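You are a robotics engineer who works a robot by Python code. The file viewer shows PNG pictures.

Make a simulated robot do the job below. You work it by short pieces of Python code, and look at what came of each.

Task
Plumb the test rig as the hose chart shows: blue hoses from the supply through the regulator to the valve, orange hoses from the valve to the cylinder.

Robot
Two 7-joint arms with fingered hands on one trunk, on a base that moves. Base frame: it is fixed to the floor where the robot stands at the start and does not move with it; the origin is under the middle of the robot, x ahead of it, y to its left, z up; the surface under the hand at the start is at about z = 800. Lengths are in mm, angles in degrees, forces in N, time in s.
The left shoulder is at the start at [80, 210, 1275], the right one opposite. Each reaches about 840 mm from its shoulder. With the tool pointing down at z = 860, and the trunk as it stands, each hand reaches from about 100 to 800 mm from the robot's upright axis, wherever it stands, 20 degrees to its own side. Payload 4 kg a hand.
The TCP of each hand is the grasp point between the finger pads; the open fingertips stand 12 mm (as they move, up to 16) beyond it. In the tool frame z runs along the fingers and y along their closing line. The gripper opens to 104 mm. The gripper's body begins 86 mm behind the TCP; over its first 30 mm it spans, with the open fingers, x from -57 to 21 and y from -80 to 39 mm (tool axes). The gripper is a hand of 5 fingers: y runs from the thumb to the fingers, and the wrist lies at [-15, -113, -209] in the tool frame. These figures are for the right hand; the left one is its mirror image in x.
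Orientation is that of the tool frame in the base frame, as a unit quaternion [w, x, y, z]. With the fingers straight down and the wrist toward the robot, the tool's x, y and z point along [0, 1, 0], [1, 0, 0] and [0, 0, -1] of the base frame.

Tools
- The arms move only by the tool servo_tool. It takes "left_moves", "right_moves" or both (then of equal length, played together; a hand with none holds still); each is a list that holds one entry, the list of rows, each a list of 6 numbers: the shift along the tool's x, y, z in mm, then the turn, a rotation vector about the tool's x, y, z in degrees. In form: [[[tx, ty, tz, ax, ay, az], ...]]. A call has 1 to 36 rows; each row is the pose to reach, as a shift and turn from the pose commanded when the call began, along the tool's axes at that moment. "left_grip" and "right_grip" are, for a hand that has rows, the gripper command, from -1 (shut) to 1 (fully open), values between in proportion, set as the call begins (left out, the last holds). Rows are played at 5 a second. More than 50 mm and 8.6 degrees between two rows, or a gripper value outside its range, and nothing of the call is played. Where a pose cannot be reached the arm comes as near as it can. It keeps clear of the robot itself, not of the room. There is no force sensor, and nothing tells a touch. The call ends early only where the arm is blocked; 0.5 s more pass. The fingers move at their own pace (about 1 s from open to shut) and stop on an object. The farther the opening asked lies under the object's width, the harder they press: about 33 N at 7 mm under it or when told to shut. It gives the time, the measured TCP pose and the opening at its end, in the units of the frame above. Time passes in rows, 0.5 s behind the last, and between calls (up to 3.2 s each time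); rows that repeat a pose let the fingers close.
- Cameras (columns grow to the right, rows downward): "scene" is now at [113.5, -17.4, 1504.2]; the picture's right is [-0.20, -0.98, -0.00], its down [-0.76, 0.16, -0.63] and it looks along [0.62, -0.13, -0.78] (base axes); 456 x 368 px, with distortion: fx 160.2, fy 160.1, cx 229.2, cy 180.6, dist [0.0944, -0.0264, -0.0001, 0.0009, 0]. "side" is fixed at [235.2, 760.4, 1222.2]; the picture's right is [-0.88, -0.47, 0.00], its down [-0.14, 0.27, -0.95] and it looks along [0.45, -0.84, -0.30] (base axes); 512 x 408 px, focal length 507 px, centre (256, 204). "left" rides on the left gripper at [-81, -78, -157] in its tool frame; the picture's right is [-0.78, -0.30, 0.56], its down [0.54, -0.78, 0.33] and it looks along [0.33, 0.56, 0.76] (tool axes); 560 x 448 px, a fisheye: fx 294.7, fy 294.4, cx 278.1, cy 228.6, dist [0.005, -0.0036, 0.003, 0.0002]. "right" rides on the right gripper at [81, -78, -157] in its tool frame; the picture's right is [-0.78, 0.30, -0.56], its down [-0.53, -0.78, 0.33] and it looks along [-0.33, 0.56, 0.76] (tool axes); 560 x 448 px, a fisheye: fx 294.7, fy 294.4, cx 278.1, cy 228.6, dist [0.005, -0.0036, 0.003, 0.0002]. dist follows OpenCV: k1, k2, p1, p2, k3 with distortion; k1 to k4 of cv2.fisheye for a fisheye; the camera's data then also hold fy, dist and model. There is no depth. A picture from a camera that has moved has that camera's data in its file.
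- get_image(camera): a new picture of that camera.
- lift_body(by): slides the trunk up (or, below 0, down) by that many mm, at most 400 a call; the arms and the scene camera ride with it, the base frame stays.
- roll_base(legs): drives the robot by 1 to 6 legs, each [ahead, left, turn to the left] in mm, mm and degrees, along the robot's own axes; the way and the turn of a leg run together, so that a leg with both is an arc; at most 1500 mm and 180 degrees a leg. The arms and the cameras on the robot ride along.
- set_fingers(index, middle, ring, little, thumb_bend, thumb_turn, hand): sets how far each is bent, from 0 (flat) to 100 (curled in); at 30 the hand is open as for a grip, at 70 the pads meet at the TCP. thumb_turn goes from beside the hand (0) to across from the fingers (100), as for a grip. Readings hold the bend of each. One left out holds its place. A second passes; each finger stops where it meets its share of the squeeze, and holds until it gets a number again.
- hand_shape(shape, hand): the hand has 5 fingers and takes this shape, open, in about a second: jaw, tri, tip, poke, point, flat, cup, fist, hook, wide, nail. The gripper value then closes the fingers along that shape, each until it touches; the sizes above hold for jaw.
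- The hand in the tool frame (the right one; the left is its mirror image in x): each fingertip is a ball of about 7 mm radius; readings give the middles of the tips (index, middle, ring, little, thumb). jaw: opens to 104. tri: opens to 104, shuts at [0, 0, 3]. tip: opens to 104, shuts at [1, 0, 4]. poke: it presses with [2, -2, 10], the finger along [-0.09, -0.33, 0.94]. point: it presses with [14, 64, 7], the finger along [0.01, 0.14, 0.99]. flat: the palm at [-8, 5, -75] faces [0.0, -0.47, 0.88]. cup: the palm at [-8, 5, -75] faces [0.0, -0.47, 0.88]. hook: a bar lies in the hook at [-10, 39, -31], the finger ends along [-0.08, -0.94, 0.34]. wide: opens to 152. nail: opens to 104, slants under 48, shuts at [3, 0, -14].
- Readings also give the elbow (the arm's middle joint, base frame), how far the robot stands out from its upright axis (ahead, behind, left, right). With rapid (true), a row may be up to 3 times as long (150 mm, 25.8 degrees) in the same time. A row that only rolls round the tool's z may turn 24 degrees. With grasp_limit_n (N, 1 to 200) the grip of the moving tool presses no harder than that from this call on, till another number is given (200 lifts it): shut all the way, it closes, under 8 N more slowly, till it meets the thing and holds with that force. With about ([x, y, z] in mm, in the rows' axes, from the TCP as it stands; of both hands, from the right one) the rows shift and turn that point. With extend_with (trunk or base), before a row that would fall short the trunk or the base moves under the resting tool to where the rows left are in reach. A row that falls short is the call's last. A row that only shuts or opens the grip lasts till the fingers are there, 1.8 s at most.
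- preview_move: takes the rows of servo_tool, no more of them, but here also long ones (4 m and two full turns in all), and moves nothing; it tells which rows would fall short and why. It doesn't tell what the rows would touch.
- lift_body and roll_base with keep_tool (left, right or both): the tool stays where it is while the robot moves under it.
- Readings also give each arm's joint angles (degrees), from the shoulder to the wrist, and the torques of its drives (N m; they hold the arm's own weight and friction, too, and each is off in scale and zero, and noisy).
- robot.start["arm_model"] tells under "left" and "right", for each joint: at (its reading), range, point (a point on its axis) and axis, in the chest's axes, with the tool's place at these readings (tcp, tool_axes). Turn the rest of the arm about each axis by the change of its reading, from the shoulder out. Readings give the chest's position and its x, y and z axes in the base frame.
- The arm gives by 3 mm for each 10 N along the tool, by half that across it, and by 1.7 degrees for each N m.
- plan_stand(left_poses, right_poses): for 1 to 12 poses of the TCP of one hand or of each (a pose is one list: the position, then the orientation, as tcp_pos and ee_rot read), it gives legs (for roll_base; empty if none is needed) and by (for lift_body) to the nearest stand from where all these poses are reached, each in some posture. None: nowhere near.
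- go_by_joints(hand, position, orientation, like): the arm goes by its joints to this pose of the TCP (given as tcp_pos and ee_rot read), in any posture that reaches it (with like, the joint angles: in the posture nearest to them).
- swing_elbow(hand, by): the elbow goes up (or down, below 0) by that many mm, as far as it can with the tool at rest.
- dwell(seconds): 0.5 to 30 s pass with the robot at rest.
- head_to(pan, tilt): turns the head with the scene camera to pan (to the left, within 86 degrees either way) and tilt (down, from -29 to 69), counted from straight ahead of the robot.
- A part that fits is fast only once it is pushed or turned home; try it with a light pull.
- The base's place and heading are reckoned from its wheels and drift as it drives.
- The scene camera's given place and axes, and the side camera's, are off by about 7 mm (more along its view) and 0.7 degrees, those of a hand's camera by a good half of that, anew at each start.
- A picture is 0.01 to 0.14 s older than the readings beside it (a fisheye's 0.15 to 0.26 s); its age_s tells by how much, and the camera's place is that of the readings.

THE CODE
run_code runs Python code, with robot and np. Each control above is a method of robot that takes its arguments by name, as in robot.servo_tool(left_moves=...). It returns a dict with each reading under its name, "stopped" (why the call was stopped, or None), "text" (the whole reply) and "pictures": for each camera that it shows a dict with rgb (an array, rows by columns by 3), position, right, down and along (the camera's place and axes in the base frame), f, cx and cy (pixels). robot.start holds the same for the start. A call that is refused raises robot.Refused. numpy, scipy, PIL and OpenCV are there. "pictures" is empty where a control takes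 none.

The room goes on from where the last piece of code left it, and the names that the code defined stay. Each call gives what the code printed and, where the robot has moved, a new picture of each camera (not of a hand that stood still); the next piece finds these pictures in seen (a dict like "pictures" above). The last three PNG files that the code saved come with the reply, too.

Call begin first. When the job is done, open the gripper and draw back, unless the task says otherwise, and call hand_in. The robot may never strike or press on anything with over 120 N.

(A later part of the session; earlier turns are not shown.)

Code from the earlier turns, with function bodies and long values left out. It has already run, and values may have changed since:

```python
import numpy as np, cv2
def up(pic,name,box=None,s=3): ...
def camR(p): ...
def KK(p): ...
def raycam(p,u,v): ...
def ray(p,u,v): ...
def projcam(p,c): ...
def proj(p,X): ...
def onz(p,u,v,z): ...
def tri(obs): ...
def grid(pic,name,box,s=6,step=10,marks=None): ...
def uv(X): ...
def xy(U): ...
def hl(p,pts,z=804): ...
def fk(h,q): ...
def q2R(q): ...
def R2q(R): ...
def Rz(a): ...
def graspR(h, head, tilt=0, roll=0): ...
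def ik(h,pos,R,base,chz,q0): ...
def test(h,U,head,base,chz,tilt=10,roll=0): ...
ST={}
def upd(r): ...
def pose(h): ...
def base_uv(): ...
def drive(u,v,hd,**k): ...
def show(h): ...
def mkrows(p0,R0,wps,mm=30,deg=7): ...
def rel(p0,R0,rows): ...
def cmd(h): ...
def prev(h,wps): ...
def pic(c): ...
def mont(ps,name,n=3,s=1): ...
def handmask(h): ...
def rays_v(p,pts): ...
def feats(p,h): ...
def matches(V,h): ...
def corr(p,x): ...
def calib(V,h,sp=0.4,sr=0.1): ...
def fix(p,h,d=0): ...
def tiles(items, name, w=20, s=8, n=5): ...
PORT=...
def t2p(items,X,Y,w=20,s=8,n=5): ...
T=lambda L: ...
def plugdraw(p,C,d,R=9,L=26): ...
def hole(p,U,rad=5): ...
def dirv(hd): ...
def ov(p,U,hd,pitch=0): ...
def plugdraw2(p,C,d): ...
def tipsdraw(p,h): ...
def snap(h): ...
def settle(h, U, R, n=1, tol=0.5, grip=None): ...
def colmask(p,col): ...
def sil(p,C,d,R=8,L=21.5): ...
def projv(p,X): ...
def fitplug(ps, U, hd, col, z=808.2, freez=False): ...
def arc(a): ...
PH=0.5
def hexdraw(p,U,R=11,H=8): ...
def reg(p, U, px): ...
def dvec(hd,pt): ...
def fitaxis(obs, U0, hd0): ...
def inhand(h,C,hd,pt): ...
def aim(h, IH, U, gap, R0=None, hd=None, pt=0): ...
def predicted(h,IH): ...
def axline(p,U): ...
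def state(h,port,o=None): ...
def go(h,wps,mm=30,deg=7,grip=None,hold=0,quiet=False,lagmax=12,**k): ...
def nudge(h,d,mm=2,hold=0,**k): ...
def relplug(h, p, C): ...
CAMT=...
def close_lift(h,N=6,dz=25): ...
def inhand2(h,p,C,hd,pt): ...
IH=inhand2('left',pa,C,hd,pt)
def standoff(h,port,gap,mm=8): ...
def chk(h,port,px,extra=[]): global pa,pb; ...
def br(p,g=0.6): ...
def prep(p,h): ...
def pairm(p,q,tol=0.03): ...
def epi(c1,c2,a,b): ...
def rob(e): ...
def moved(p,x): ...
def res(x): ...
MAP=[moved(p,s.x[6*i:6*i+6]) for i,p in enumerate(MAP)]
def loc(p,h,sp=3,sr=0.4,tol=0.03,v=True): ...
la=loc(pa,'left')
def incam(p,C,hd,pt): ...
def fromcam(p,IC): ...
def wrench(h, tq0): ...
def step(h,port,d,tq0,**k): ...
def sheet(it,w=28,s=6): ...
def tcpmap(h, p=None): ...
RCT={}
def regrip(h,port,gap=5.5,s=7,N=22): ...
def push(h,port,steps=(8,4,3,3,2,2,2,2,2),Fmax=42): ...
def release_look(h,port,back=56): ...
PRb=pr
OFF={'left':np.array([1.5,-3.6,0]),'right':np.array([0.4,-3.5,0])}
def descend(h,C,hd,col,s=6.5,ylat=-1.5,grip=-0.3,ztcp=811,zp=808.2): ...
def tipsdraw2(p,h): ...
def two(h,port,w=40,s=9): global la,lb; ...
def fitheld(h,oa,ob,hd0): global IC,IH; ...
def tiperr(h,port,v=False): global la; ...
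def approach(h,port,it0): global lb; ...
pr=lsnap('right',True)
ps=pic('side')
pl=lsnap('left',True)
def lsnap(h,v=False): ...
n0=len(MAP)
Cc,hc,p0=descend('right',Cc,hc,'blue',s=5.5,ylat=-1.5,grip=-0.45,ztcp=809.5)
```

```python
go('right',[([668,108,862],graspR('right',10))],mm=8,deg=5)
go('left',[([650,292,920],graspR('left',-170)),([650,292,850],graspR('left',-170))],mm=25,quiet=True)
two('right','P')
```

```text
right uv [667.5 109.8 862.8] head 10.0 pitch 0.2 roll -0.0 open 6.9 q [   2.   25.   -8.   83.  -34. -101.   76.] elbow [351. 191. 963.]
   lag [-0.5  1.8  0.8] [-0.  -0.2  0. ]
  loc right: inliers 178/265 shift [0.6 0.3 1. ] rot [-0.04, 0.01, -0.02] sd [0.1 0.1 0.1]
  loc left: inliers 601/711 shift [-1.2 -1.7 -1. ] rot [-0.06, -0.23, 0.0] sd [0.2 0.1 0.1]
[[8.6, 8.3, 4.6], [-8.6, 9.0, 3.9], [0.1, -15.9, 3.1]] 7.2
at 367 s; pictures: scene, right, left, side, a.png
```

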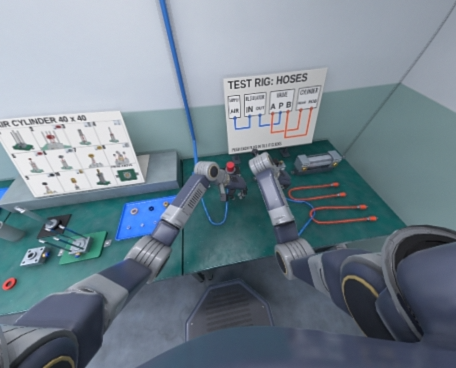

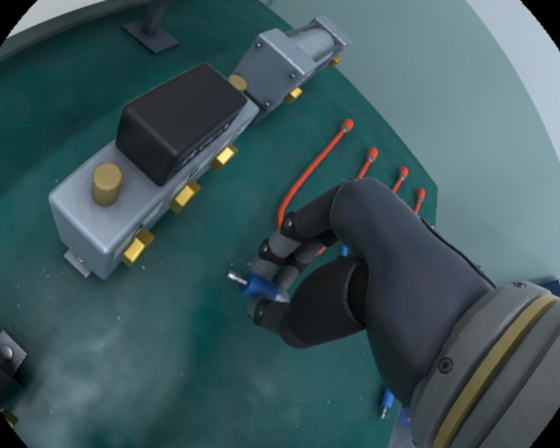

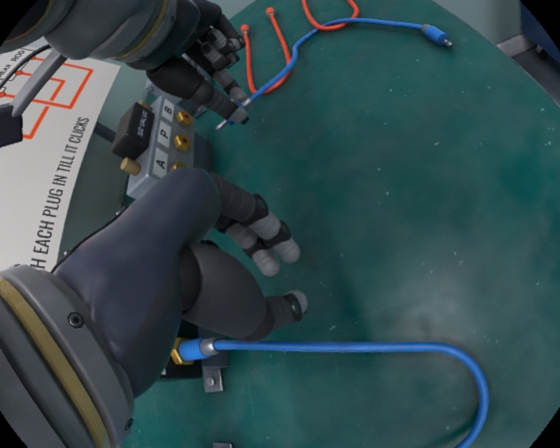

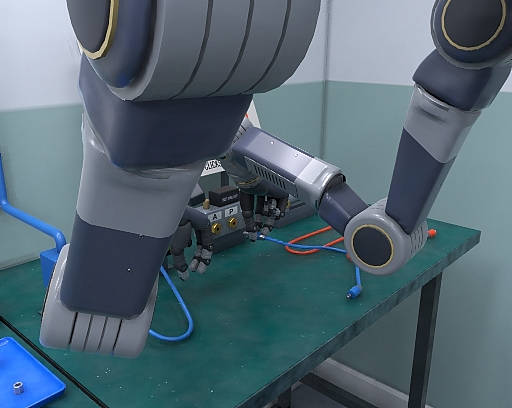

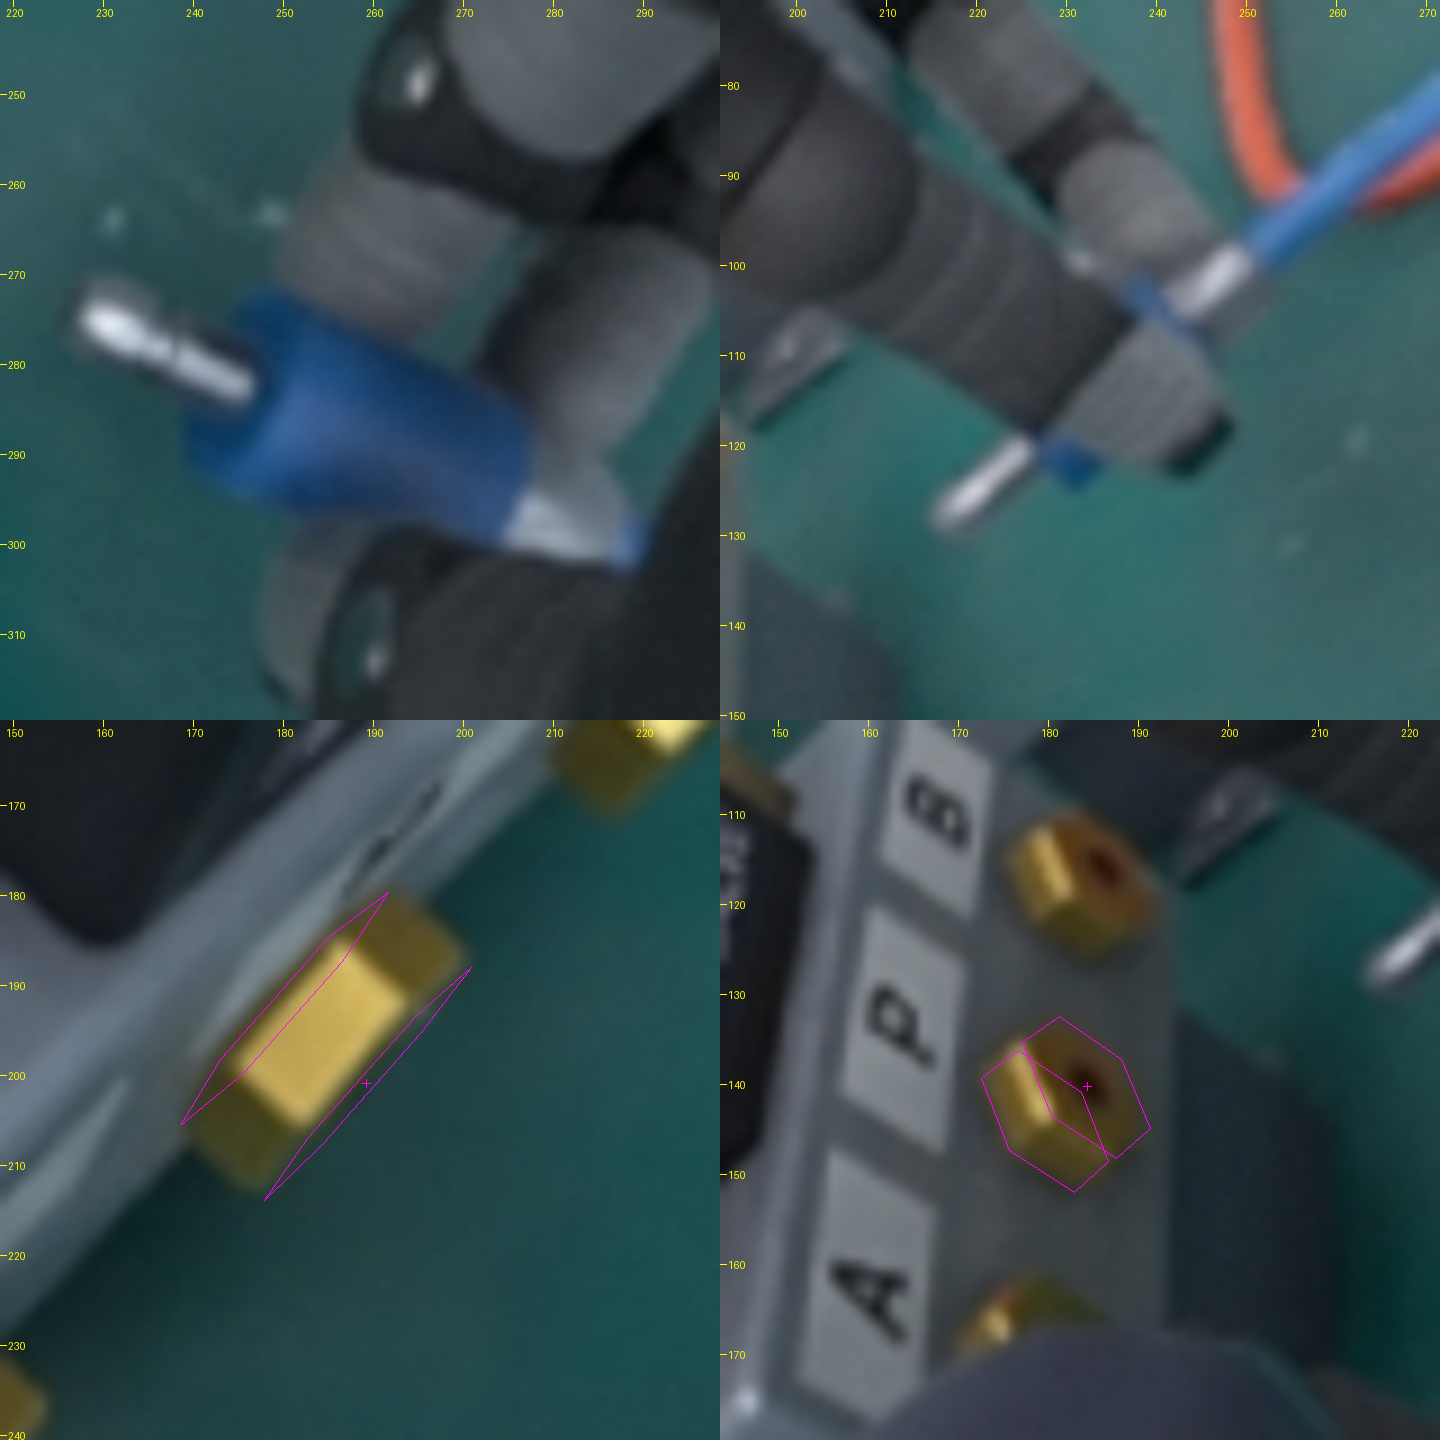

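```python
it0=fitheld('right',[(231.2,274.8),(246,282.8),(288,300.3)],[(218.3,127.2),(227,120),(251,99.5)],15)
def sane():
    a=np.degrees(np.arcsin(IH[1][2])); b=np.degrees(np.arcsin(IH[1][1])); assert abs(a)<8 and abs(b)<15,(a,b)
sane(); e=approach('right','P',it0)
```

```text
C [672.2 110.7 854.8] head 17.8 pitch 4.5 res [-0.5  0.5  0.6 -0.6  0.5  0.3 -0.3  0.1  0.  -0.2 -0.6 -0.3]
in tool [ 4.1 -3.5  5.5] [ 98.8 -13.3  -7.7]
  loc right: inliers 107/193 shift [1.2 0.  0.2] rot [-0.11, 0.18, -0.1] sd [0.2 0.2 0.1]
tip-port [-14.7   2.1  -0.9] head 0.5 pitch -0.4
  loc right: inliers 144/252 shift [ 1.4 -0.1 -0.8] rot [-0.16, 0.1, -0.11] sd [0.1 0.1 0.1]
tip-port [-9.3 -0.6  1. ] head 0.5 pitch -0.5
right uv [702.9  98.5 866.8] head -7.0 pitch -4.5 roll 0.1 open 7.1 q [   0.   41.   -4.   59.  -35. -108.   89.] elbow [ 427.  197. 1007.]
at 372 s; pictures: scene, right, side, a.png
```

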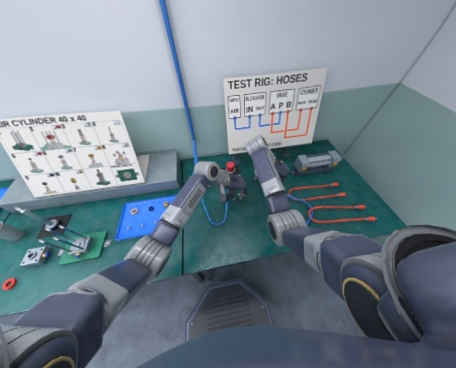

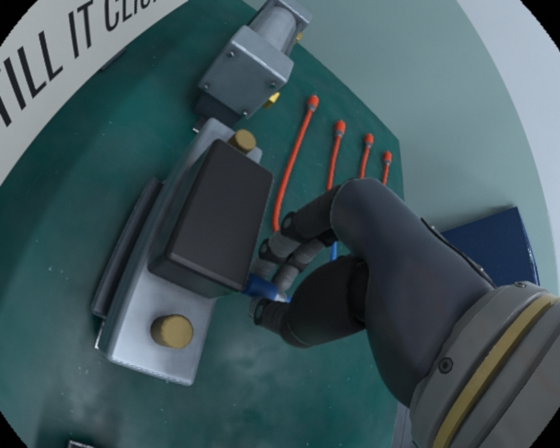

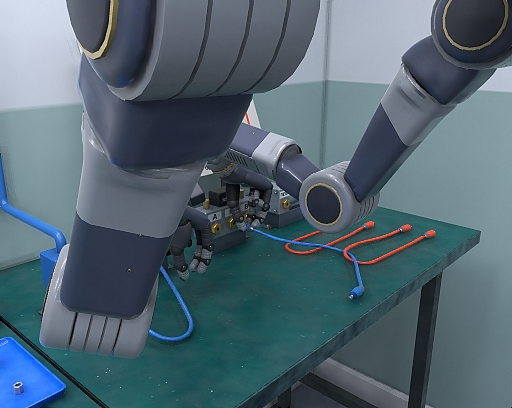

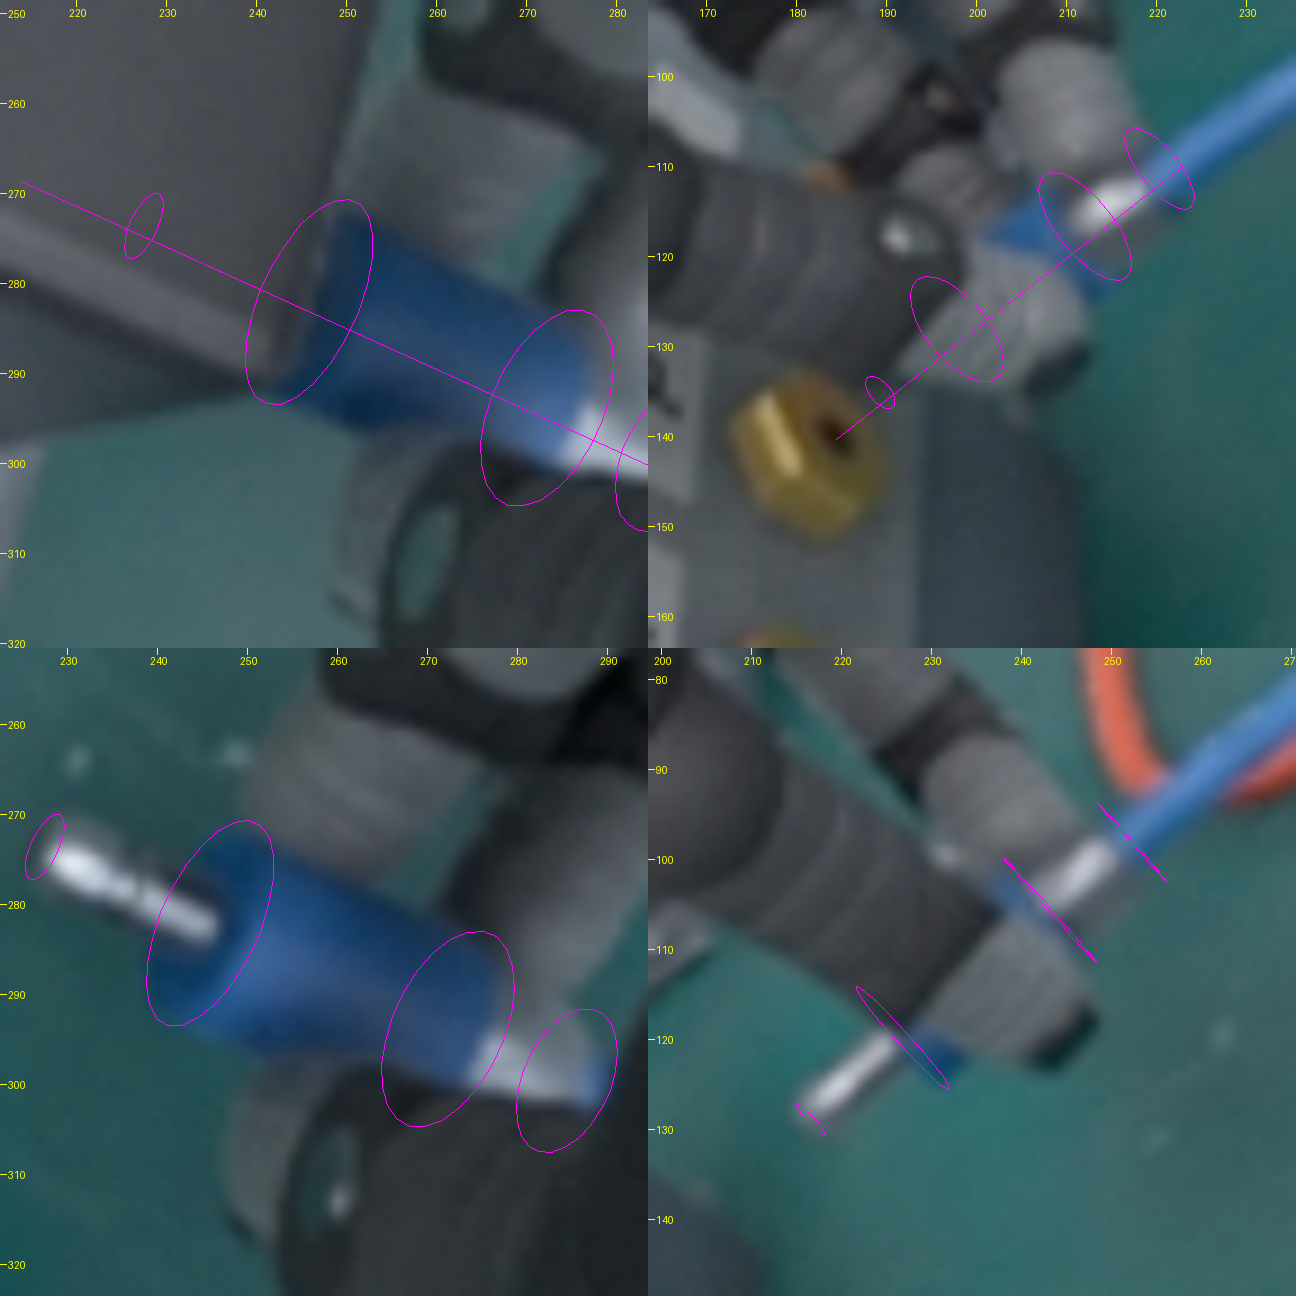

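```python
X,er=tri([(MAP[15],414.5,149),(MAP[8],298.5,69.5),(PRb,404,137)]); print('chart corner',uv(X),er,'camera',uv(la['position']))
def feed(h,port,e,steps=(5,4,2.5)):
    tq0=np.array(ST[h+'_joint torques']); it=[]
    for d in [[-e[0]-1,-e[1]*0.8,-e[2]*0.8]]+[[s,0,0] for s in steps]:
        it+=step(h,port,d,tq0)
        if wrench(h,tq0)[0]>7 or ST[h+'_opening']<3: break
    sheet(it)
feed('right','P',e)
```

```text
chart corner [ 844.3 -125.3  944.7] [1.6, 1.8, 1.5] camera [ 806.5  159.8 1020.7]
tip-port [-2.   0.8  0.2] head 0.7 pitch -0.3
     F [ 0.  -0.1  0.1] lag [-1.4  1.5  0.4] open 7.1
tip-port [ 3.2 -0.2 -0.9] head 0.4 pitch -0.5
     F [1.9 1.2 0.9] lag [-1.7  1.1 -1.3] open 8.0
tip-port [ 4.8  0.5 -1. ] head 0.4 pitch -0.5
     F [4.4 2.1 0.8] lag [-3.8  1.  -1.2] open 7.3
tip-port [ 8.2  0.2 -1. ] head 0.4 pitch -0.4
     F [5.3 1.8 0.8] lag [-2.6  1.4 -1.9] open 7.3
at 378 s; pictures: scene, right, side, a.png
```

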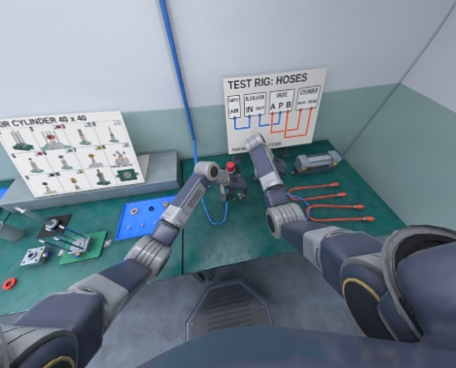

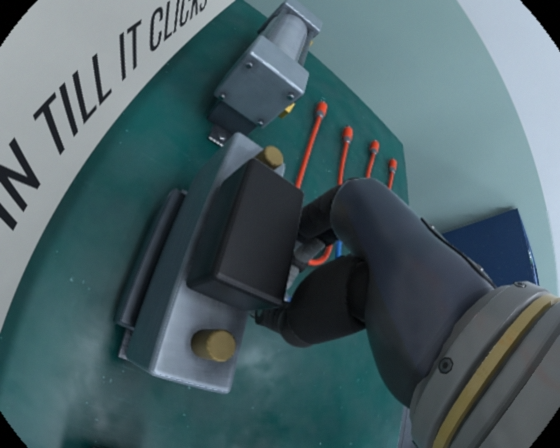

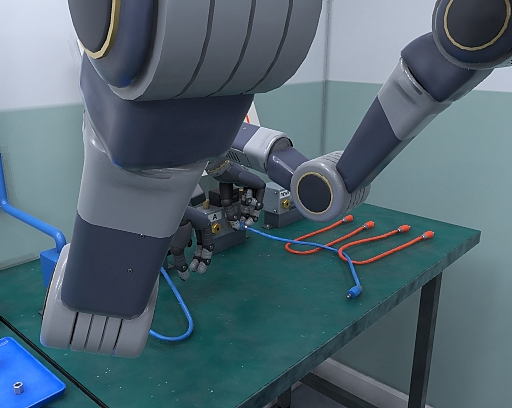

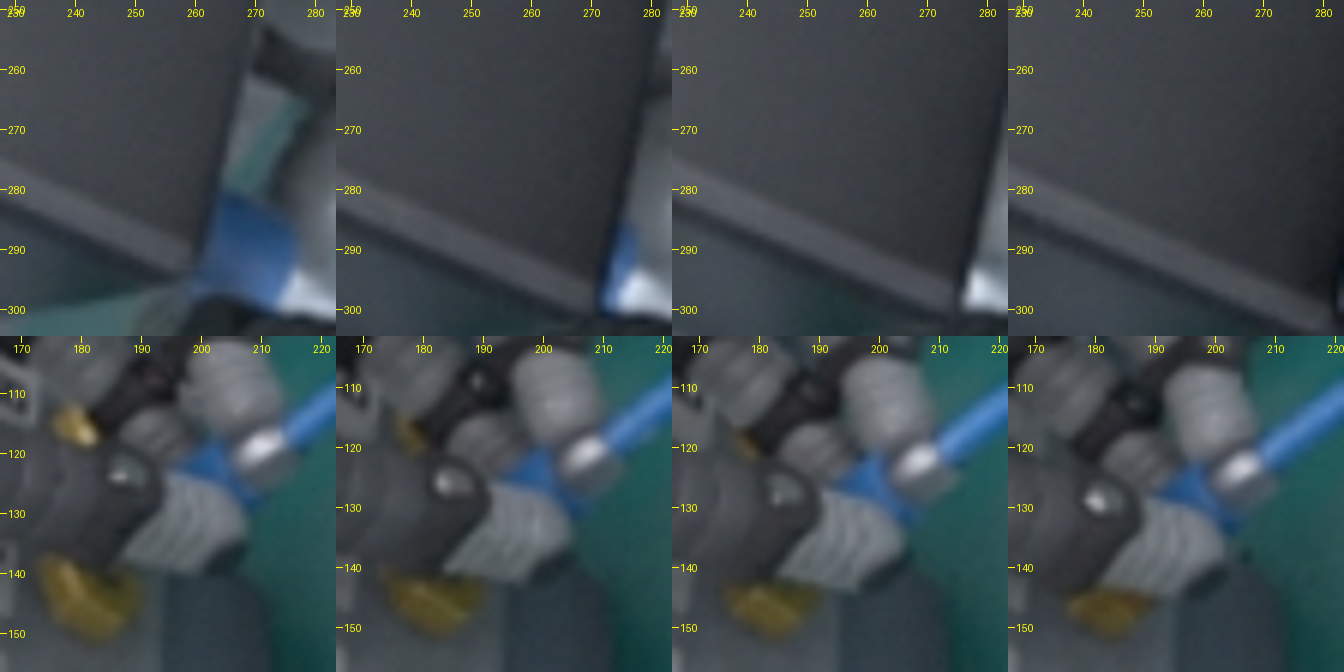

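```python
def tcpmap(h,p=None):
    p=p or lsnap(h); Rt=camR(p)@RCT[h].T
    return uv(p['position']-Rt@CAMT[h]),p
regrip('right','P',gap=6); tq0=push('right','P',steps=(8,4,3,3,2,2),Fmax=30)
```

```text
regrip err [ 0.5 -0.2  0.6]
[[8.9, 9.6, 5.3], [-11.1, 7.9, 4.0], [0.2, -13.1, 3.4]] 6.3
d 8 tcp-port [-21.3  -3.2   3.3] F [10.9  0.8 -0.1] lag [-5.9  0.7 -1.5] [[8.1, 9.4, 3.9], [-11.1, 8.8, 4.3], [-1.9, -14.6, 1.5]]
d 4 tcp-port [-18.4  -4.8   3.5] F [12.7  1.9  1.5] lag [-6.6 -0.5 -0.6] [[8.5, 9.3, 3.5], [-10.5, 7.7, 4.1], [-3.6, -14.1, 1.9]]
d 3 tcp-port [-16.1  -3.5   3.6] F [15.2  1.  -0.6] lag [-6.5 -0.  -1.8] [[6.0, 8.9, 4.5], [-7.0, 9.0, 4.0], [-3.6, -14.1, 1.9]]
d 3 tcp-port [-13.8  -2.7   4.5] F [16.5  0.  -1.1] lag [-8.5 -0.7 -1.9] [[5.7, 9.5, 4.0], [-7.7, 7.4, 4.2], [1.2, -13.8, 3.4]]
d 2 tcp-port [-12.3  -3.5   4.5] F [18.4  1.3 -0.9] lag [-8.2 -0.7 -2.7] [[8.5, 8.2, 4.0], [-7.3, 8.9, 3.3], [-1.0, -14.2, 1.2]]
d 2 tcp-port [-11.9  -3.9   4.6] F [20.6  1.4  0.5] lag [-10.5   0.4  -0.8] [[8.5, 8.2, 4.0], [-7.3, 8.9, 3.3], [-1.6, -14.4, 2.0]]
at 393 s; pictures: scene, right, side, a.png
```

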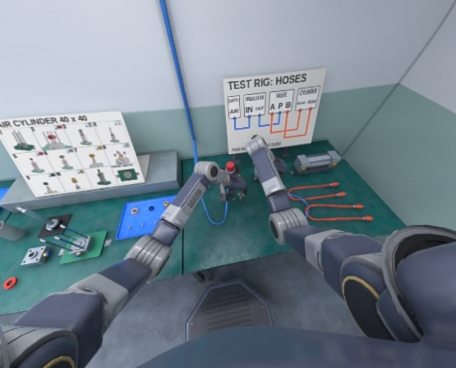

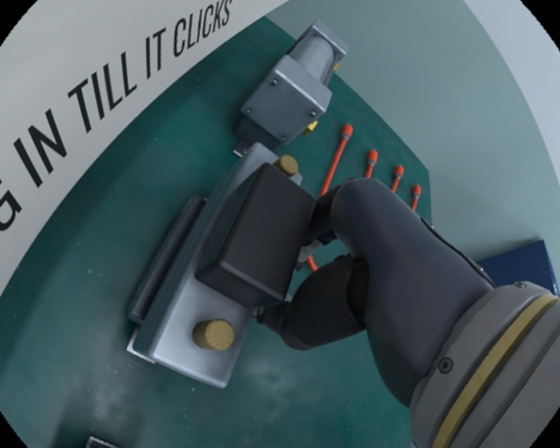

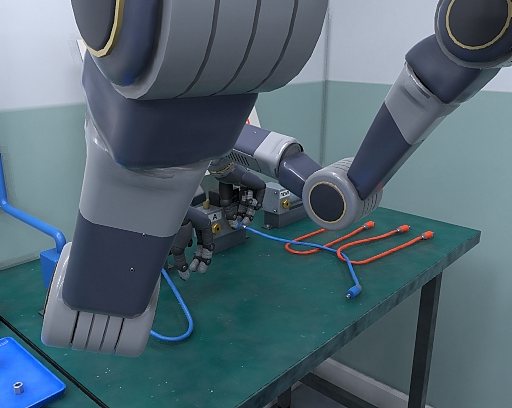

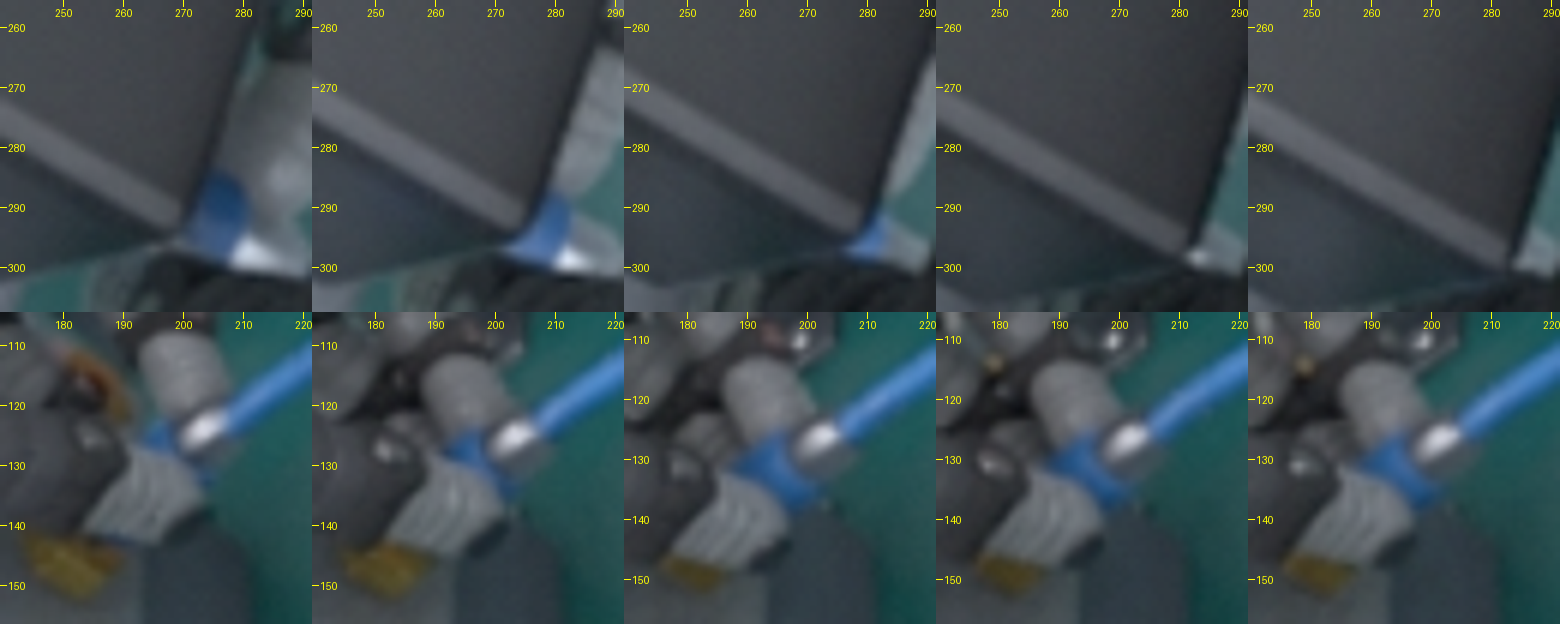

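```python
def release_look(h,port,back=60,grip=-0.45):
    sg=1 if h=='left' else -1
    lag=uv(pose(h)[0]-cmd(h)[0]); nudge(h,[lag[0]-3,0,lag[2]*0.7],mm=4)
    nudge(h,[0,0,0],hold=3,grip=grip)
    t,p=tcpmap(h); go(h,[(uv(cmd(h)[0])+PORT[port]+[-back,2*sg,4]-t,graspR(h,PH))],mm=8,quiet=True)
    p=lsnap(h,True); Cin=PORT[port]-11*dirv(PH)
    tiles([(br(p,.8),proj(p,xy(Cin)),ov(p,Cin,PH)+hexdraw(p,PORT[port])),(br(p,.8),proj(p,xy(Cin)),[])],'a.png',w=36,s=9,n=2); return p
p=release_look('right','P',66)
```

```text
loc right: inliers 203/301 shift [1.  0.5 0.6] rot [-0.06, 0.02, -0.17] sd [0.1 0.1 0.1]
at 399 s; pictures: scene, right, side, a.png
```

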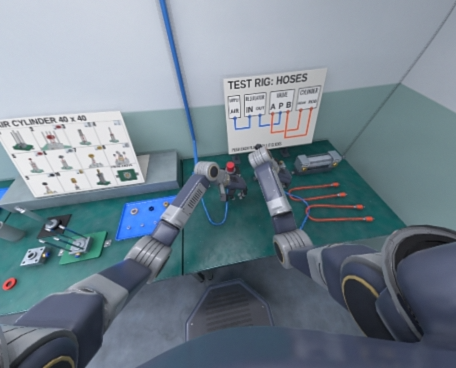

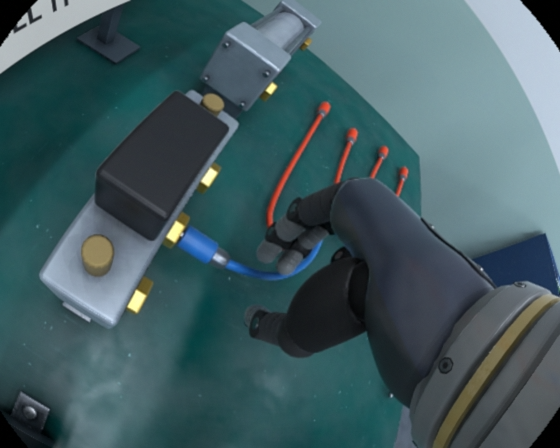

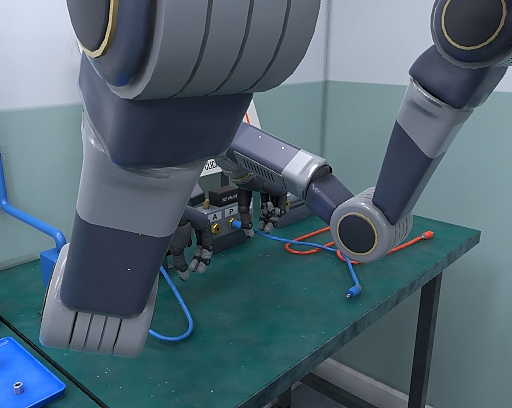

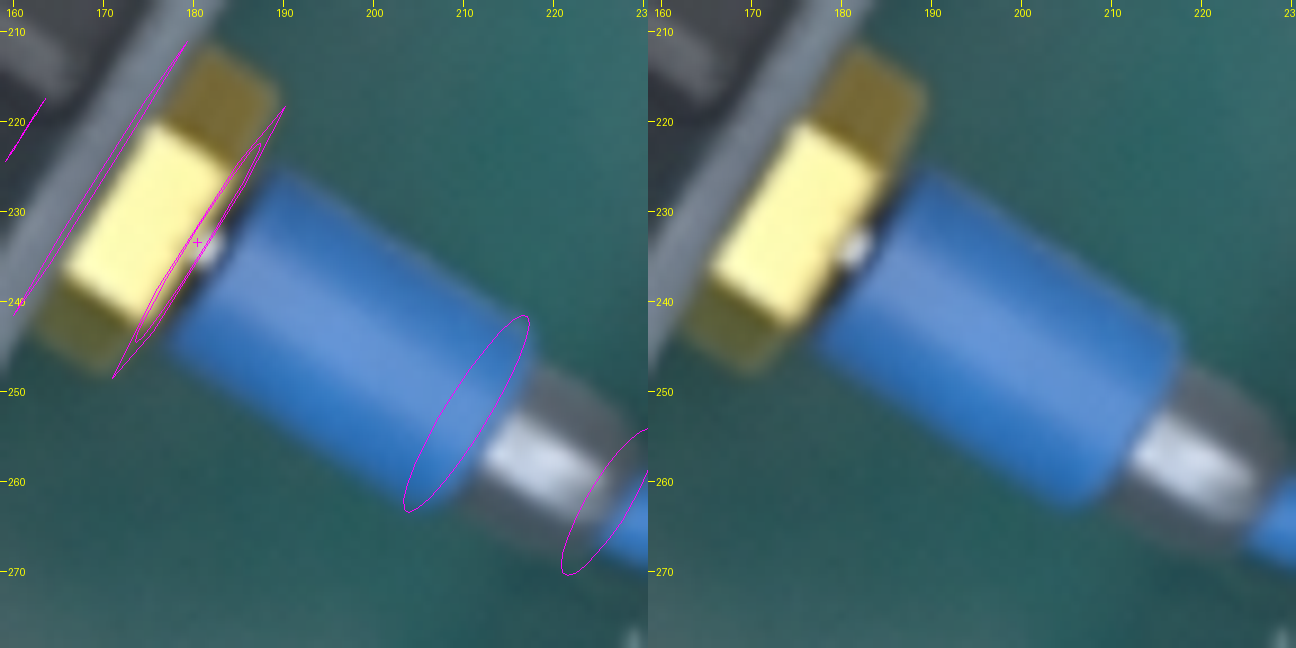

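```python
def regrip(h,port,gap=5.5,s=7.5,N=24,dz=1.5,held=True,grip=-0.5):
    sg=1 if h=='left' else -1
    if held: nudge(h,[-3,0,0]); nudge(h,[0,0,0],hold=3,grip=grip)
    want=PORT[port]+np.array([-gap-11-s,2*sg,dz]); t,p=tcpmap(h); R=graspR(h,PH)
    go(h,[(uv(cmd(h)[0])+want-t,R)],mm=6,deg=4,quiet=True); t,p=tcpmap(h); print('regrip err',t-want)
    if np.abs(t-want).max()>1.3: nudge(h,(want-t)*0.8); t,p=tcpmap(h); print('regrip err',t-want)
    nudge(h,[0,0,0],hold=5,grip=-1,grasp_limit_n=N); upd(robot.dwell(seconds=0.5)); print([ST[h+'_fingertips'][i] for i in (0,1,4)],ST[h+'_opening'])
    return p
def push(h,port,steps=(8,4,3,3,2,2,2,2,2),Fmax=42,up_=0.0,tmax=-9):
    tq0=np.array(ST[h+'_joint torques']); o='right' if h=='left' else 'left'; it=[]
    for d in steps:
        nudge(h,[d,0,up_*d],mm=3); t,p=tcpmap(h); F=wrench(h,tq0); q=fix(pic(o),o)
        print('d',d,'tcp-port',t-PORT[port],'F',F,'lag',uv(pose(h)[0]-cmd(h)[0]),[ST[h+'_fingertips'][i] for i in (0,1,4)])
        it+=[(br(p,.75),(290,280) if h=='left' else (266,282),[]),(br(q,.75),proj(q,xy(PORT[port]-[20,0,0])),[])]
        if F[0]>Fmax or ST[h+'_opening']<2 or (t-PORT[port])[0]>tmax: print('limit'); break
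    sheet(it[-10:],w=26,s=6); return tq0
regrip('right','P',gap=2,held=False); tq0=push('right','P',steps=(8,4,3,3,2,2),Fmax=28)
```

```text
regrip err [0.5 0.2 0.2]
[[8.8, 9.8, 4.7], [-11.8, 8.9, 3.2], [0.3, -12.7, 1.4]] 8.4
d 8 tcp-port [-17.2  -3.3   1.1] F [ 9.6  0.4 -0.5] lag [-6.   0.8 -1.8] [[6.9, 9.2, 4.0], [-13.3, 9.1, 3.8], [-2.6, -14.1, 1.3]]
d 4 tcp-port [-15.3  -4.    0.7] F [14.6  0.6 -0.3] lag [-7.4 -0.1 -1.7] [[7.1, 9.0, 2.8], [-13.3, 9.1, 3.8], [-3.1, -13.9, 1.5]]
d 3 tcp-port [-13.7  -3.6   0.3] F [16.2  0.7 -2. ] lag [-8.4 -0.5 -2.2] [[7.1, 9.0, 2.8], [-13.3, 9.1, 3.8], [-5.2, -14.0, 2.3]]
d 3 tcp-port [-13.1  -3.2  -0.1] F [22.1  0.8 -0.6] lag [-11.7  -1.   -2.6] [[9.5, 8.5, 2.5], [-11.4, 9.6, 3.8], [-6.1, -13.2, 2.1]]
d 2 tcp-port [-12.8  -3.4  -0.2] F [24.5  0.5  0.5] lag [-13.6  -1.1  -2.6] [[9.5, 8.5, 2.5], [-11.4, 9.6, 3.8], [-6.1, -13.2, 2.1]]
d 2 tcp-port [-12.5  -3.4  -0.3] F [27.7  0.8 -1.2] lag [-14.9   1.3  -3.7] [[9.5, 8.5, 2.5], [-10.8, 10.6, 5.2], [-6.1, -13.2, 2.1]]
at 412 s; pictures: scene, right, side, a.png
```

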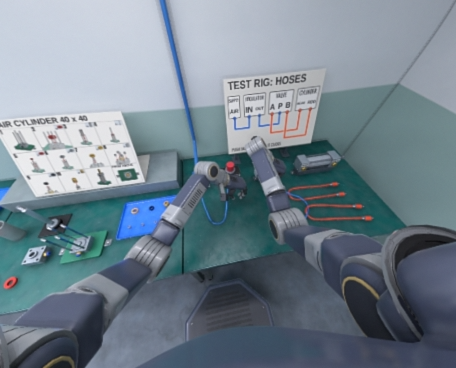

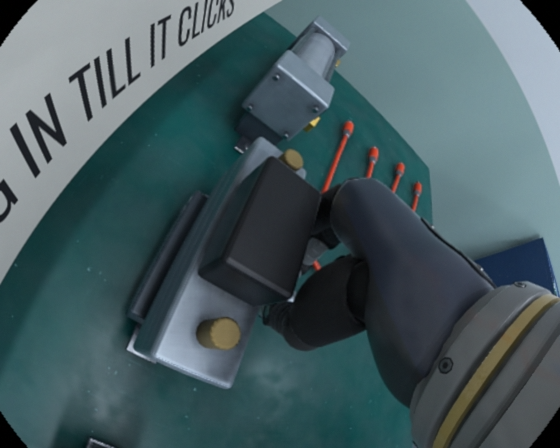

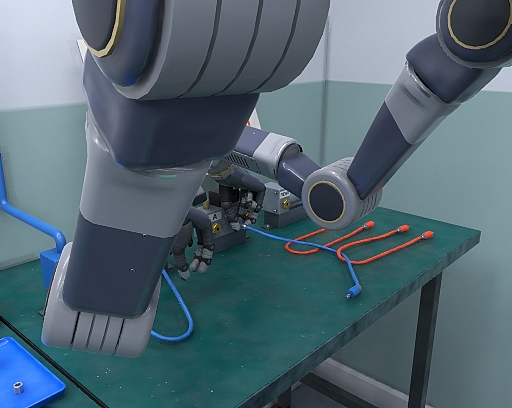

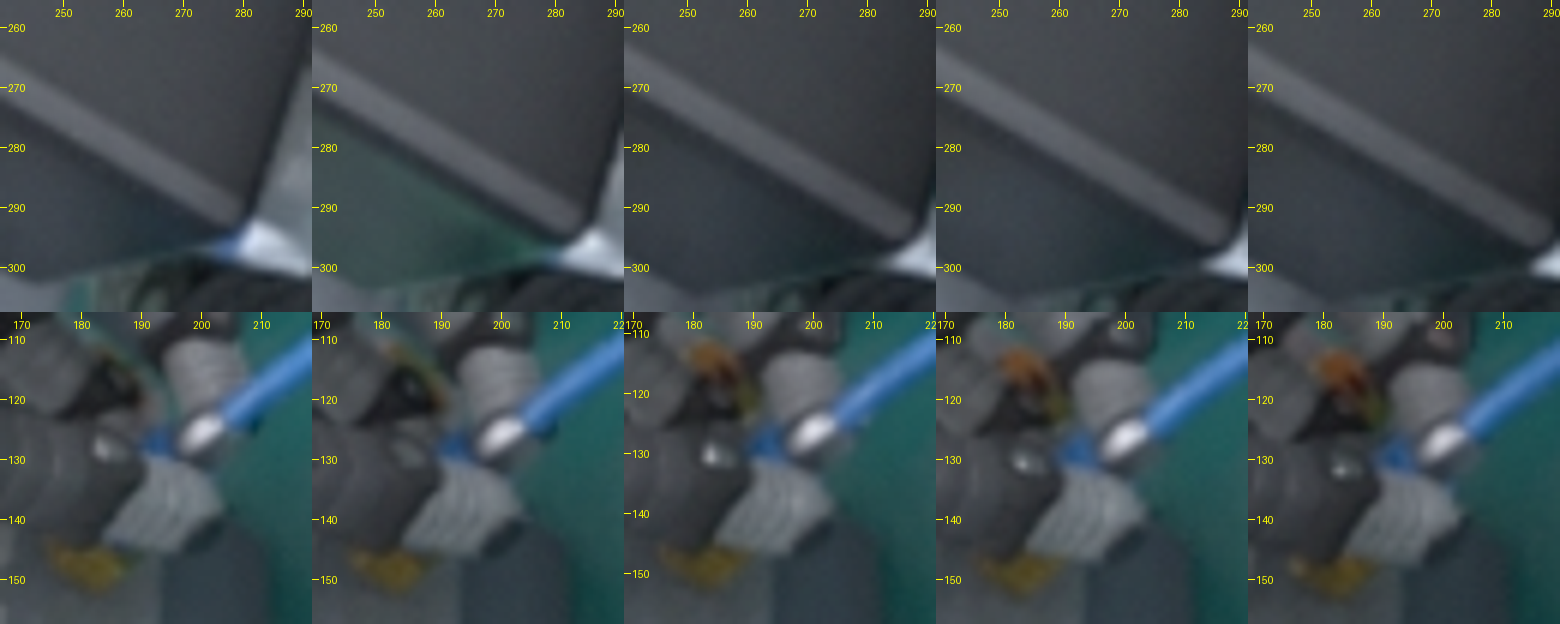

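```python
p=release_look('right','P',66)
```

```text
loc right: inliers 216/310 shift [ 1.1  1.7 -0.6] rot [-0.11, 0.01, 0.01] sd [0.1 0.1 0.1]
at 418 s; pictures: scene, right, side, a.png
```

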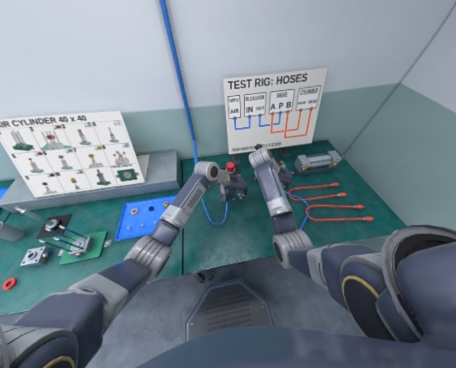

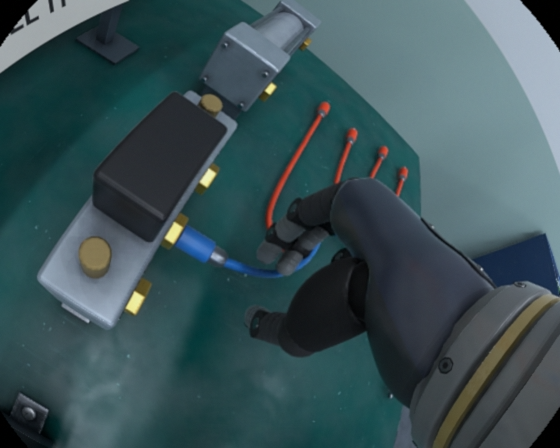

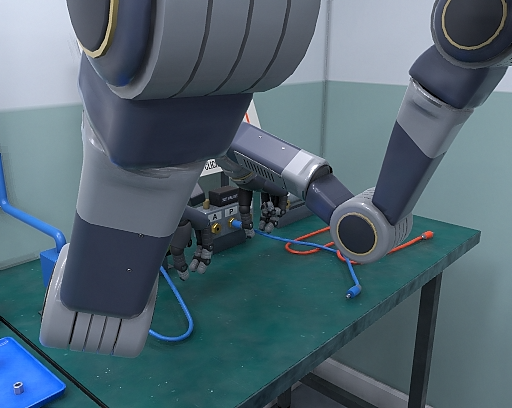

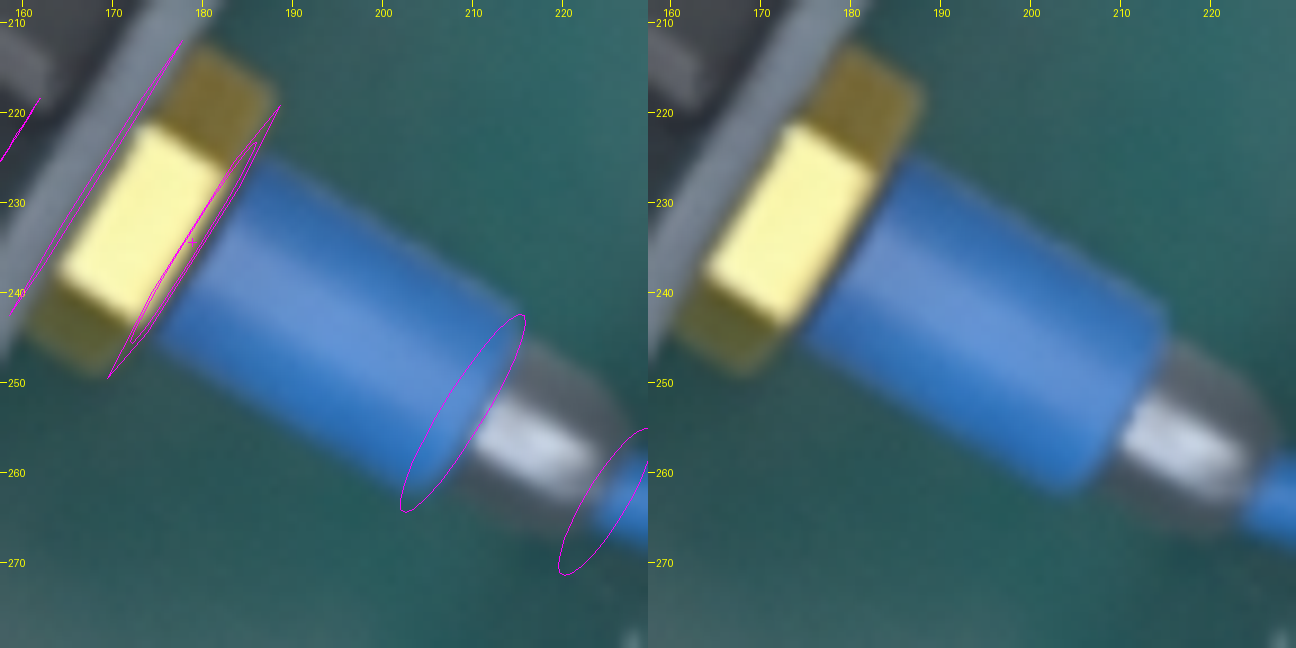

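```python
OFF['right']=np.array([2.0,-2.3,-1.3])
go('left',[([650,292,920],graspR('left',-170)),([640,500,930],graspR('left',-170))],quiet=True)
go('right',[([675,97,915],graspR('right',0)),([520,90,910],graspR('right',100))],grip=-0.3)
pr=lsnap('right',True); ps=pic('side'); U=uv(onz(ps,353,292,808))+[3,2,0]; print(U)
Cd,hd_=fitplug([pr],U,130,'blue'); print(Cd,hd_)
tiles([(pr,proj(pr,xy(Cd)),ov(pr,Cd,hd_))],'a.png',w=50,s=6)
```

```text
right uv [518.8  91.2 907.9] head 100.2 pitch -0.2 roll 0.2 open 34.3 q [ 30.  -2.  10. 123.  28. -94. -41.] elbow [217. 219. 946.]
   lag [-1.2  1.2 -2.1] [-0.2 -0.2  0.2]
  loc right: inliers 1550/1809 shift [-0.4 -1.9  0.8] rot [-0.11, 0.07, 0.03] sd [0.1 0.1 0.1]
[451.7 102.9 808. ]
[451.1  98.7 808.2] 96.04000164441514
at 425 s; pictures: scene, right, left, side, a.png
```

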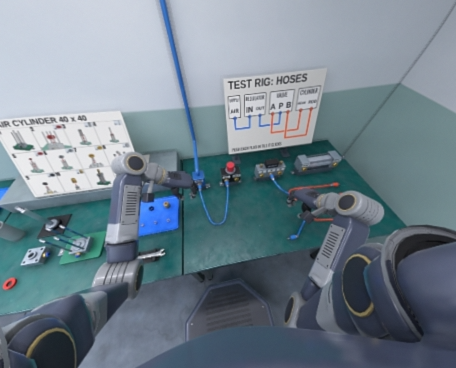

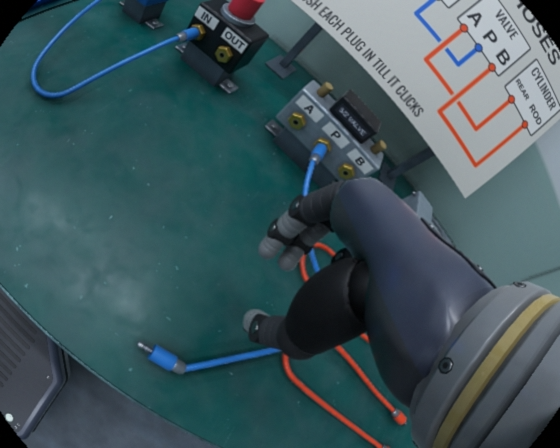

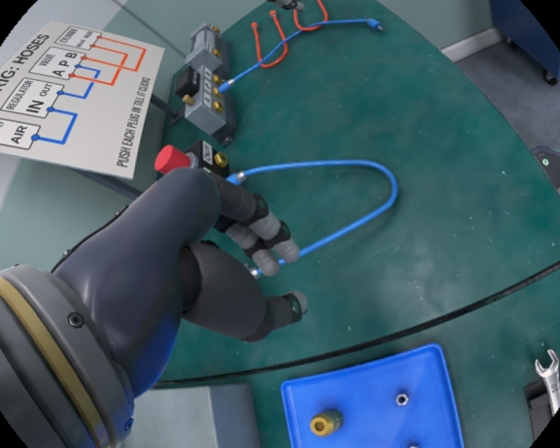

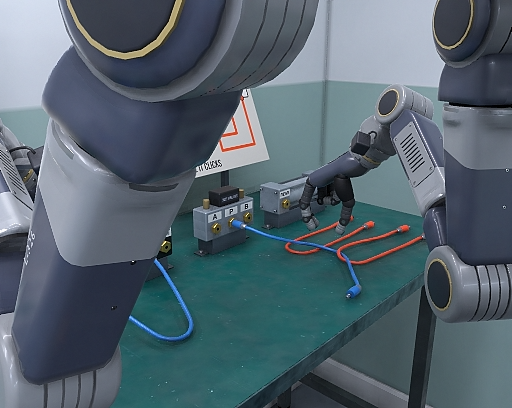

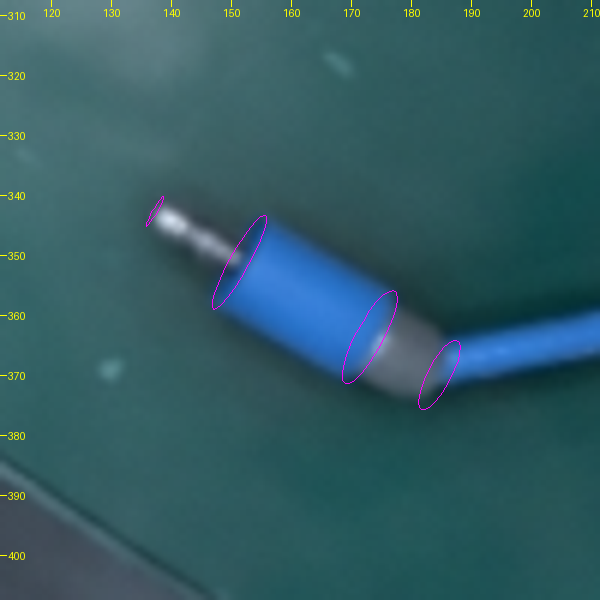

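```python
prev('right',[([451,93,860],graspR('right',96)),([451,93,809],graspR('right',96))])
Cd,hd_,p0=descend('right',Cd,hd_,'blue',s=5.5,ylat=-1.5,grip=-0.4,ztcp=809.5)
```

```text
every row is in reach
right fingertips at the last pose, as now bent (base frame): [[485.0, -23.0, 804.0], [482.0, -41.0, 804.0], [448.0, -52.0, 864.0], [444.0, -62.0, 870.0], [433.0, -25.0, 805.0]]
  loc right: inliers 668/819 shift [-0.2 -2.2  0.5] rot [0.13, 0.05, 0.01] sd [0.2 0.2 0.2]
above [450.8  98.7 808.2] 95.30747547950753 err [-1.1  1.1 19.3]
down [450.8  98.6 808.2] 96.08464057672052 in tool [ 6.8 -2.   3.3]
right uv [452.5  94.6 810.6] head 95.6 pitch -0.1 roll -0.1 open 32.3 q [ 37. -24.  11. 118.  34. -72. -56.] elbow [132. 284. 980.]
at 430 s; pictures: scene, right, side, a.png
```

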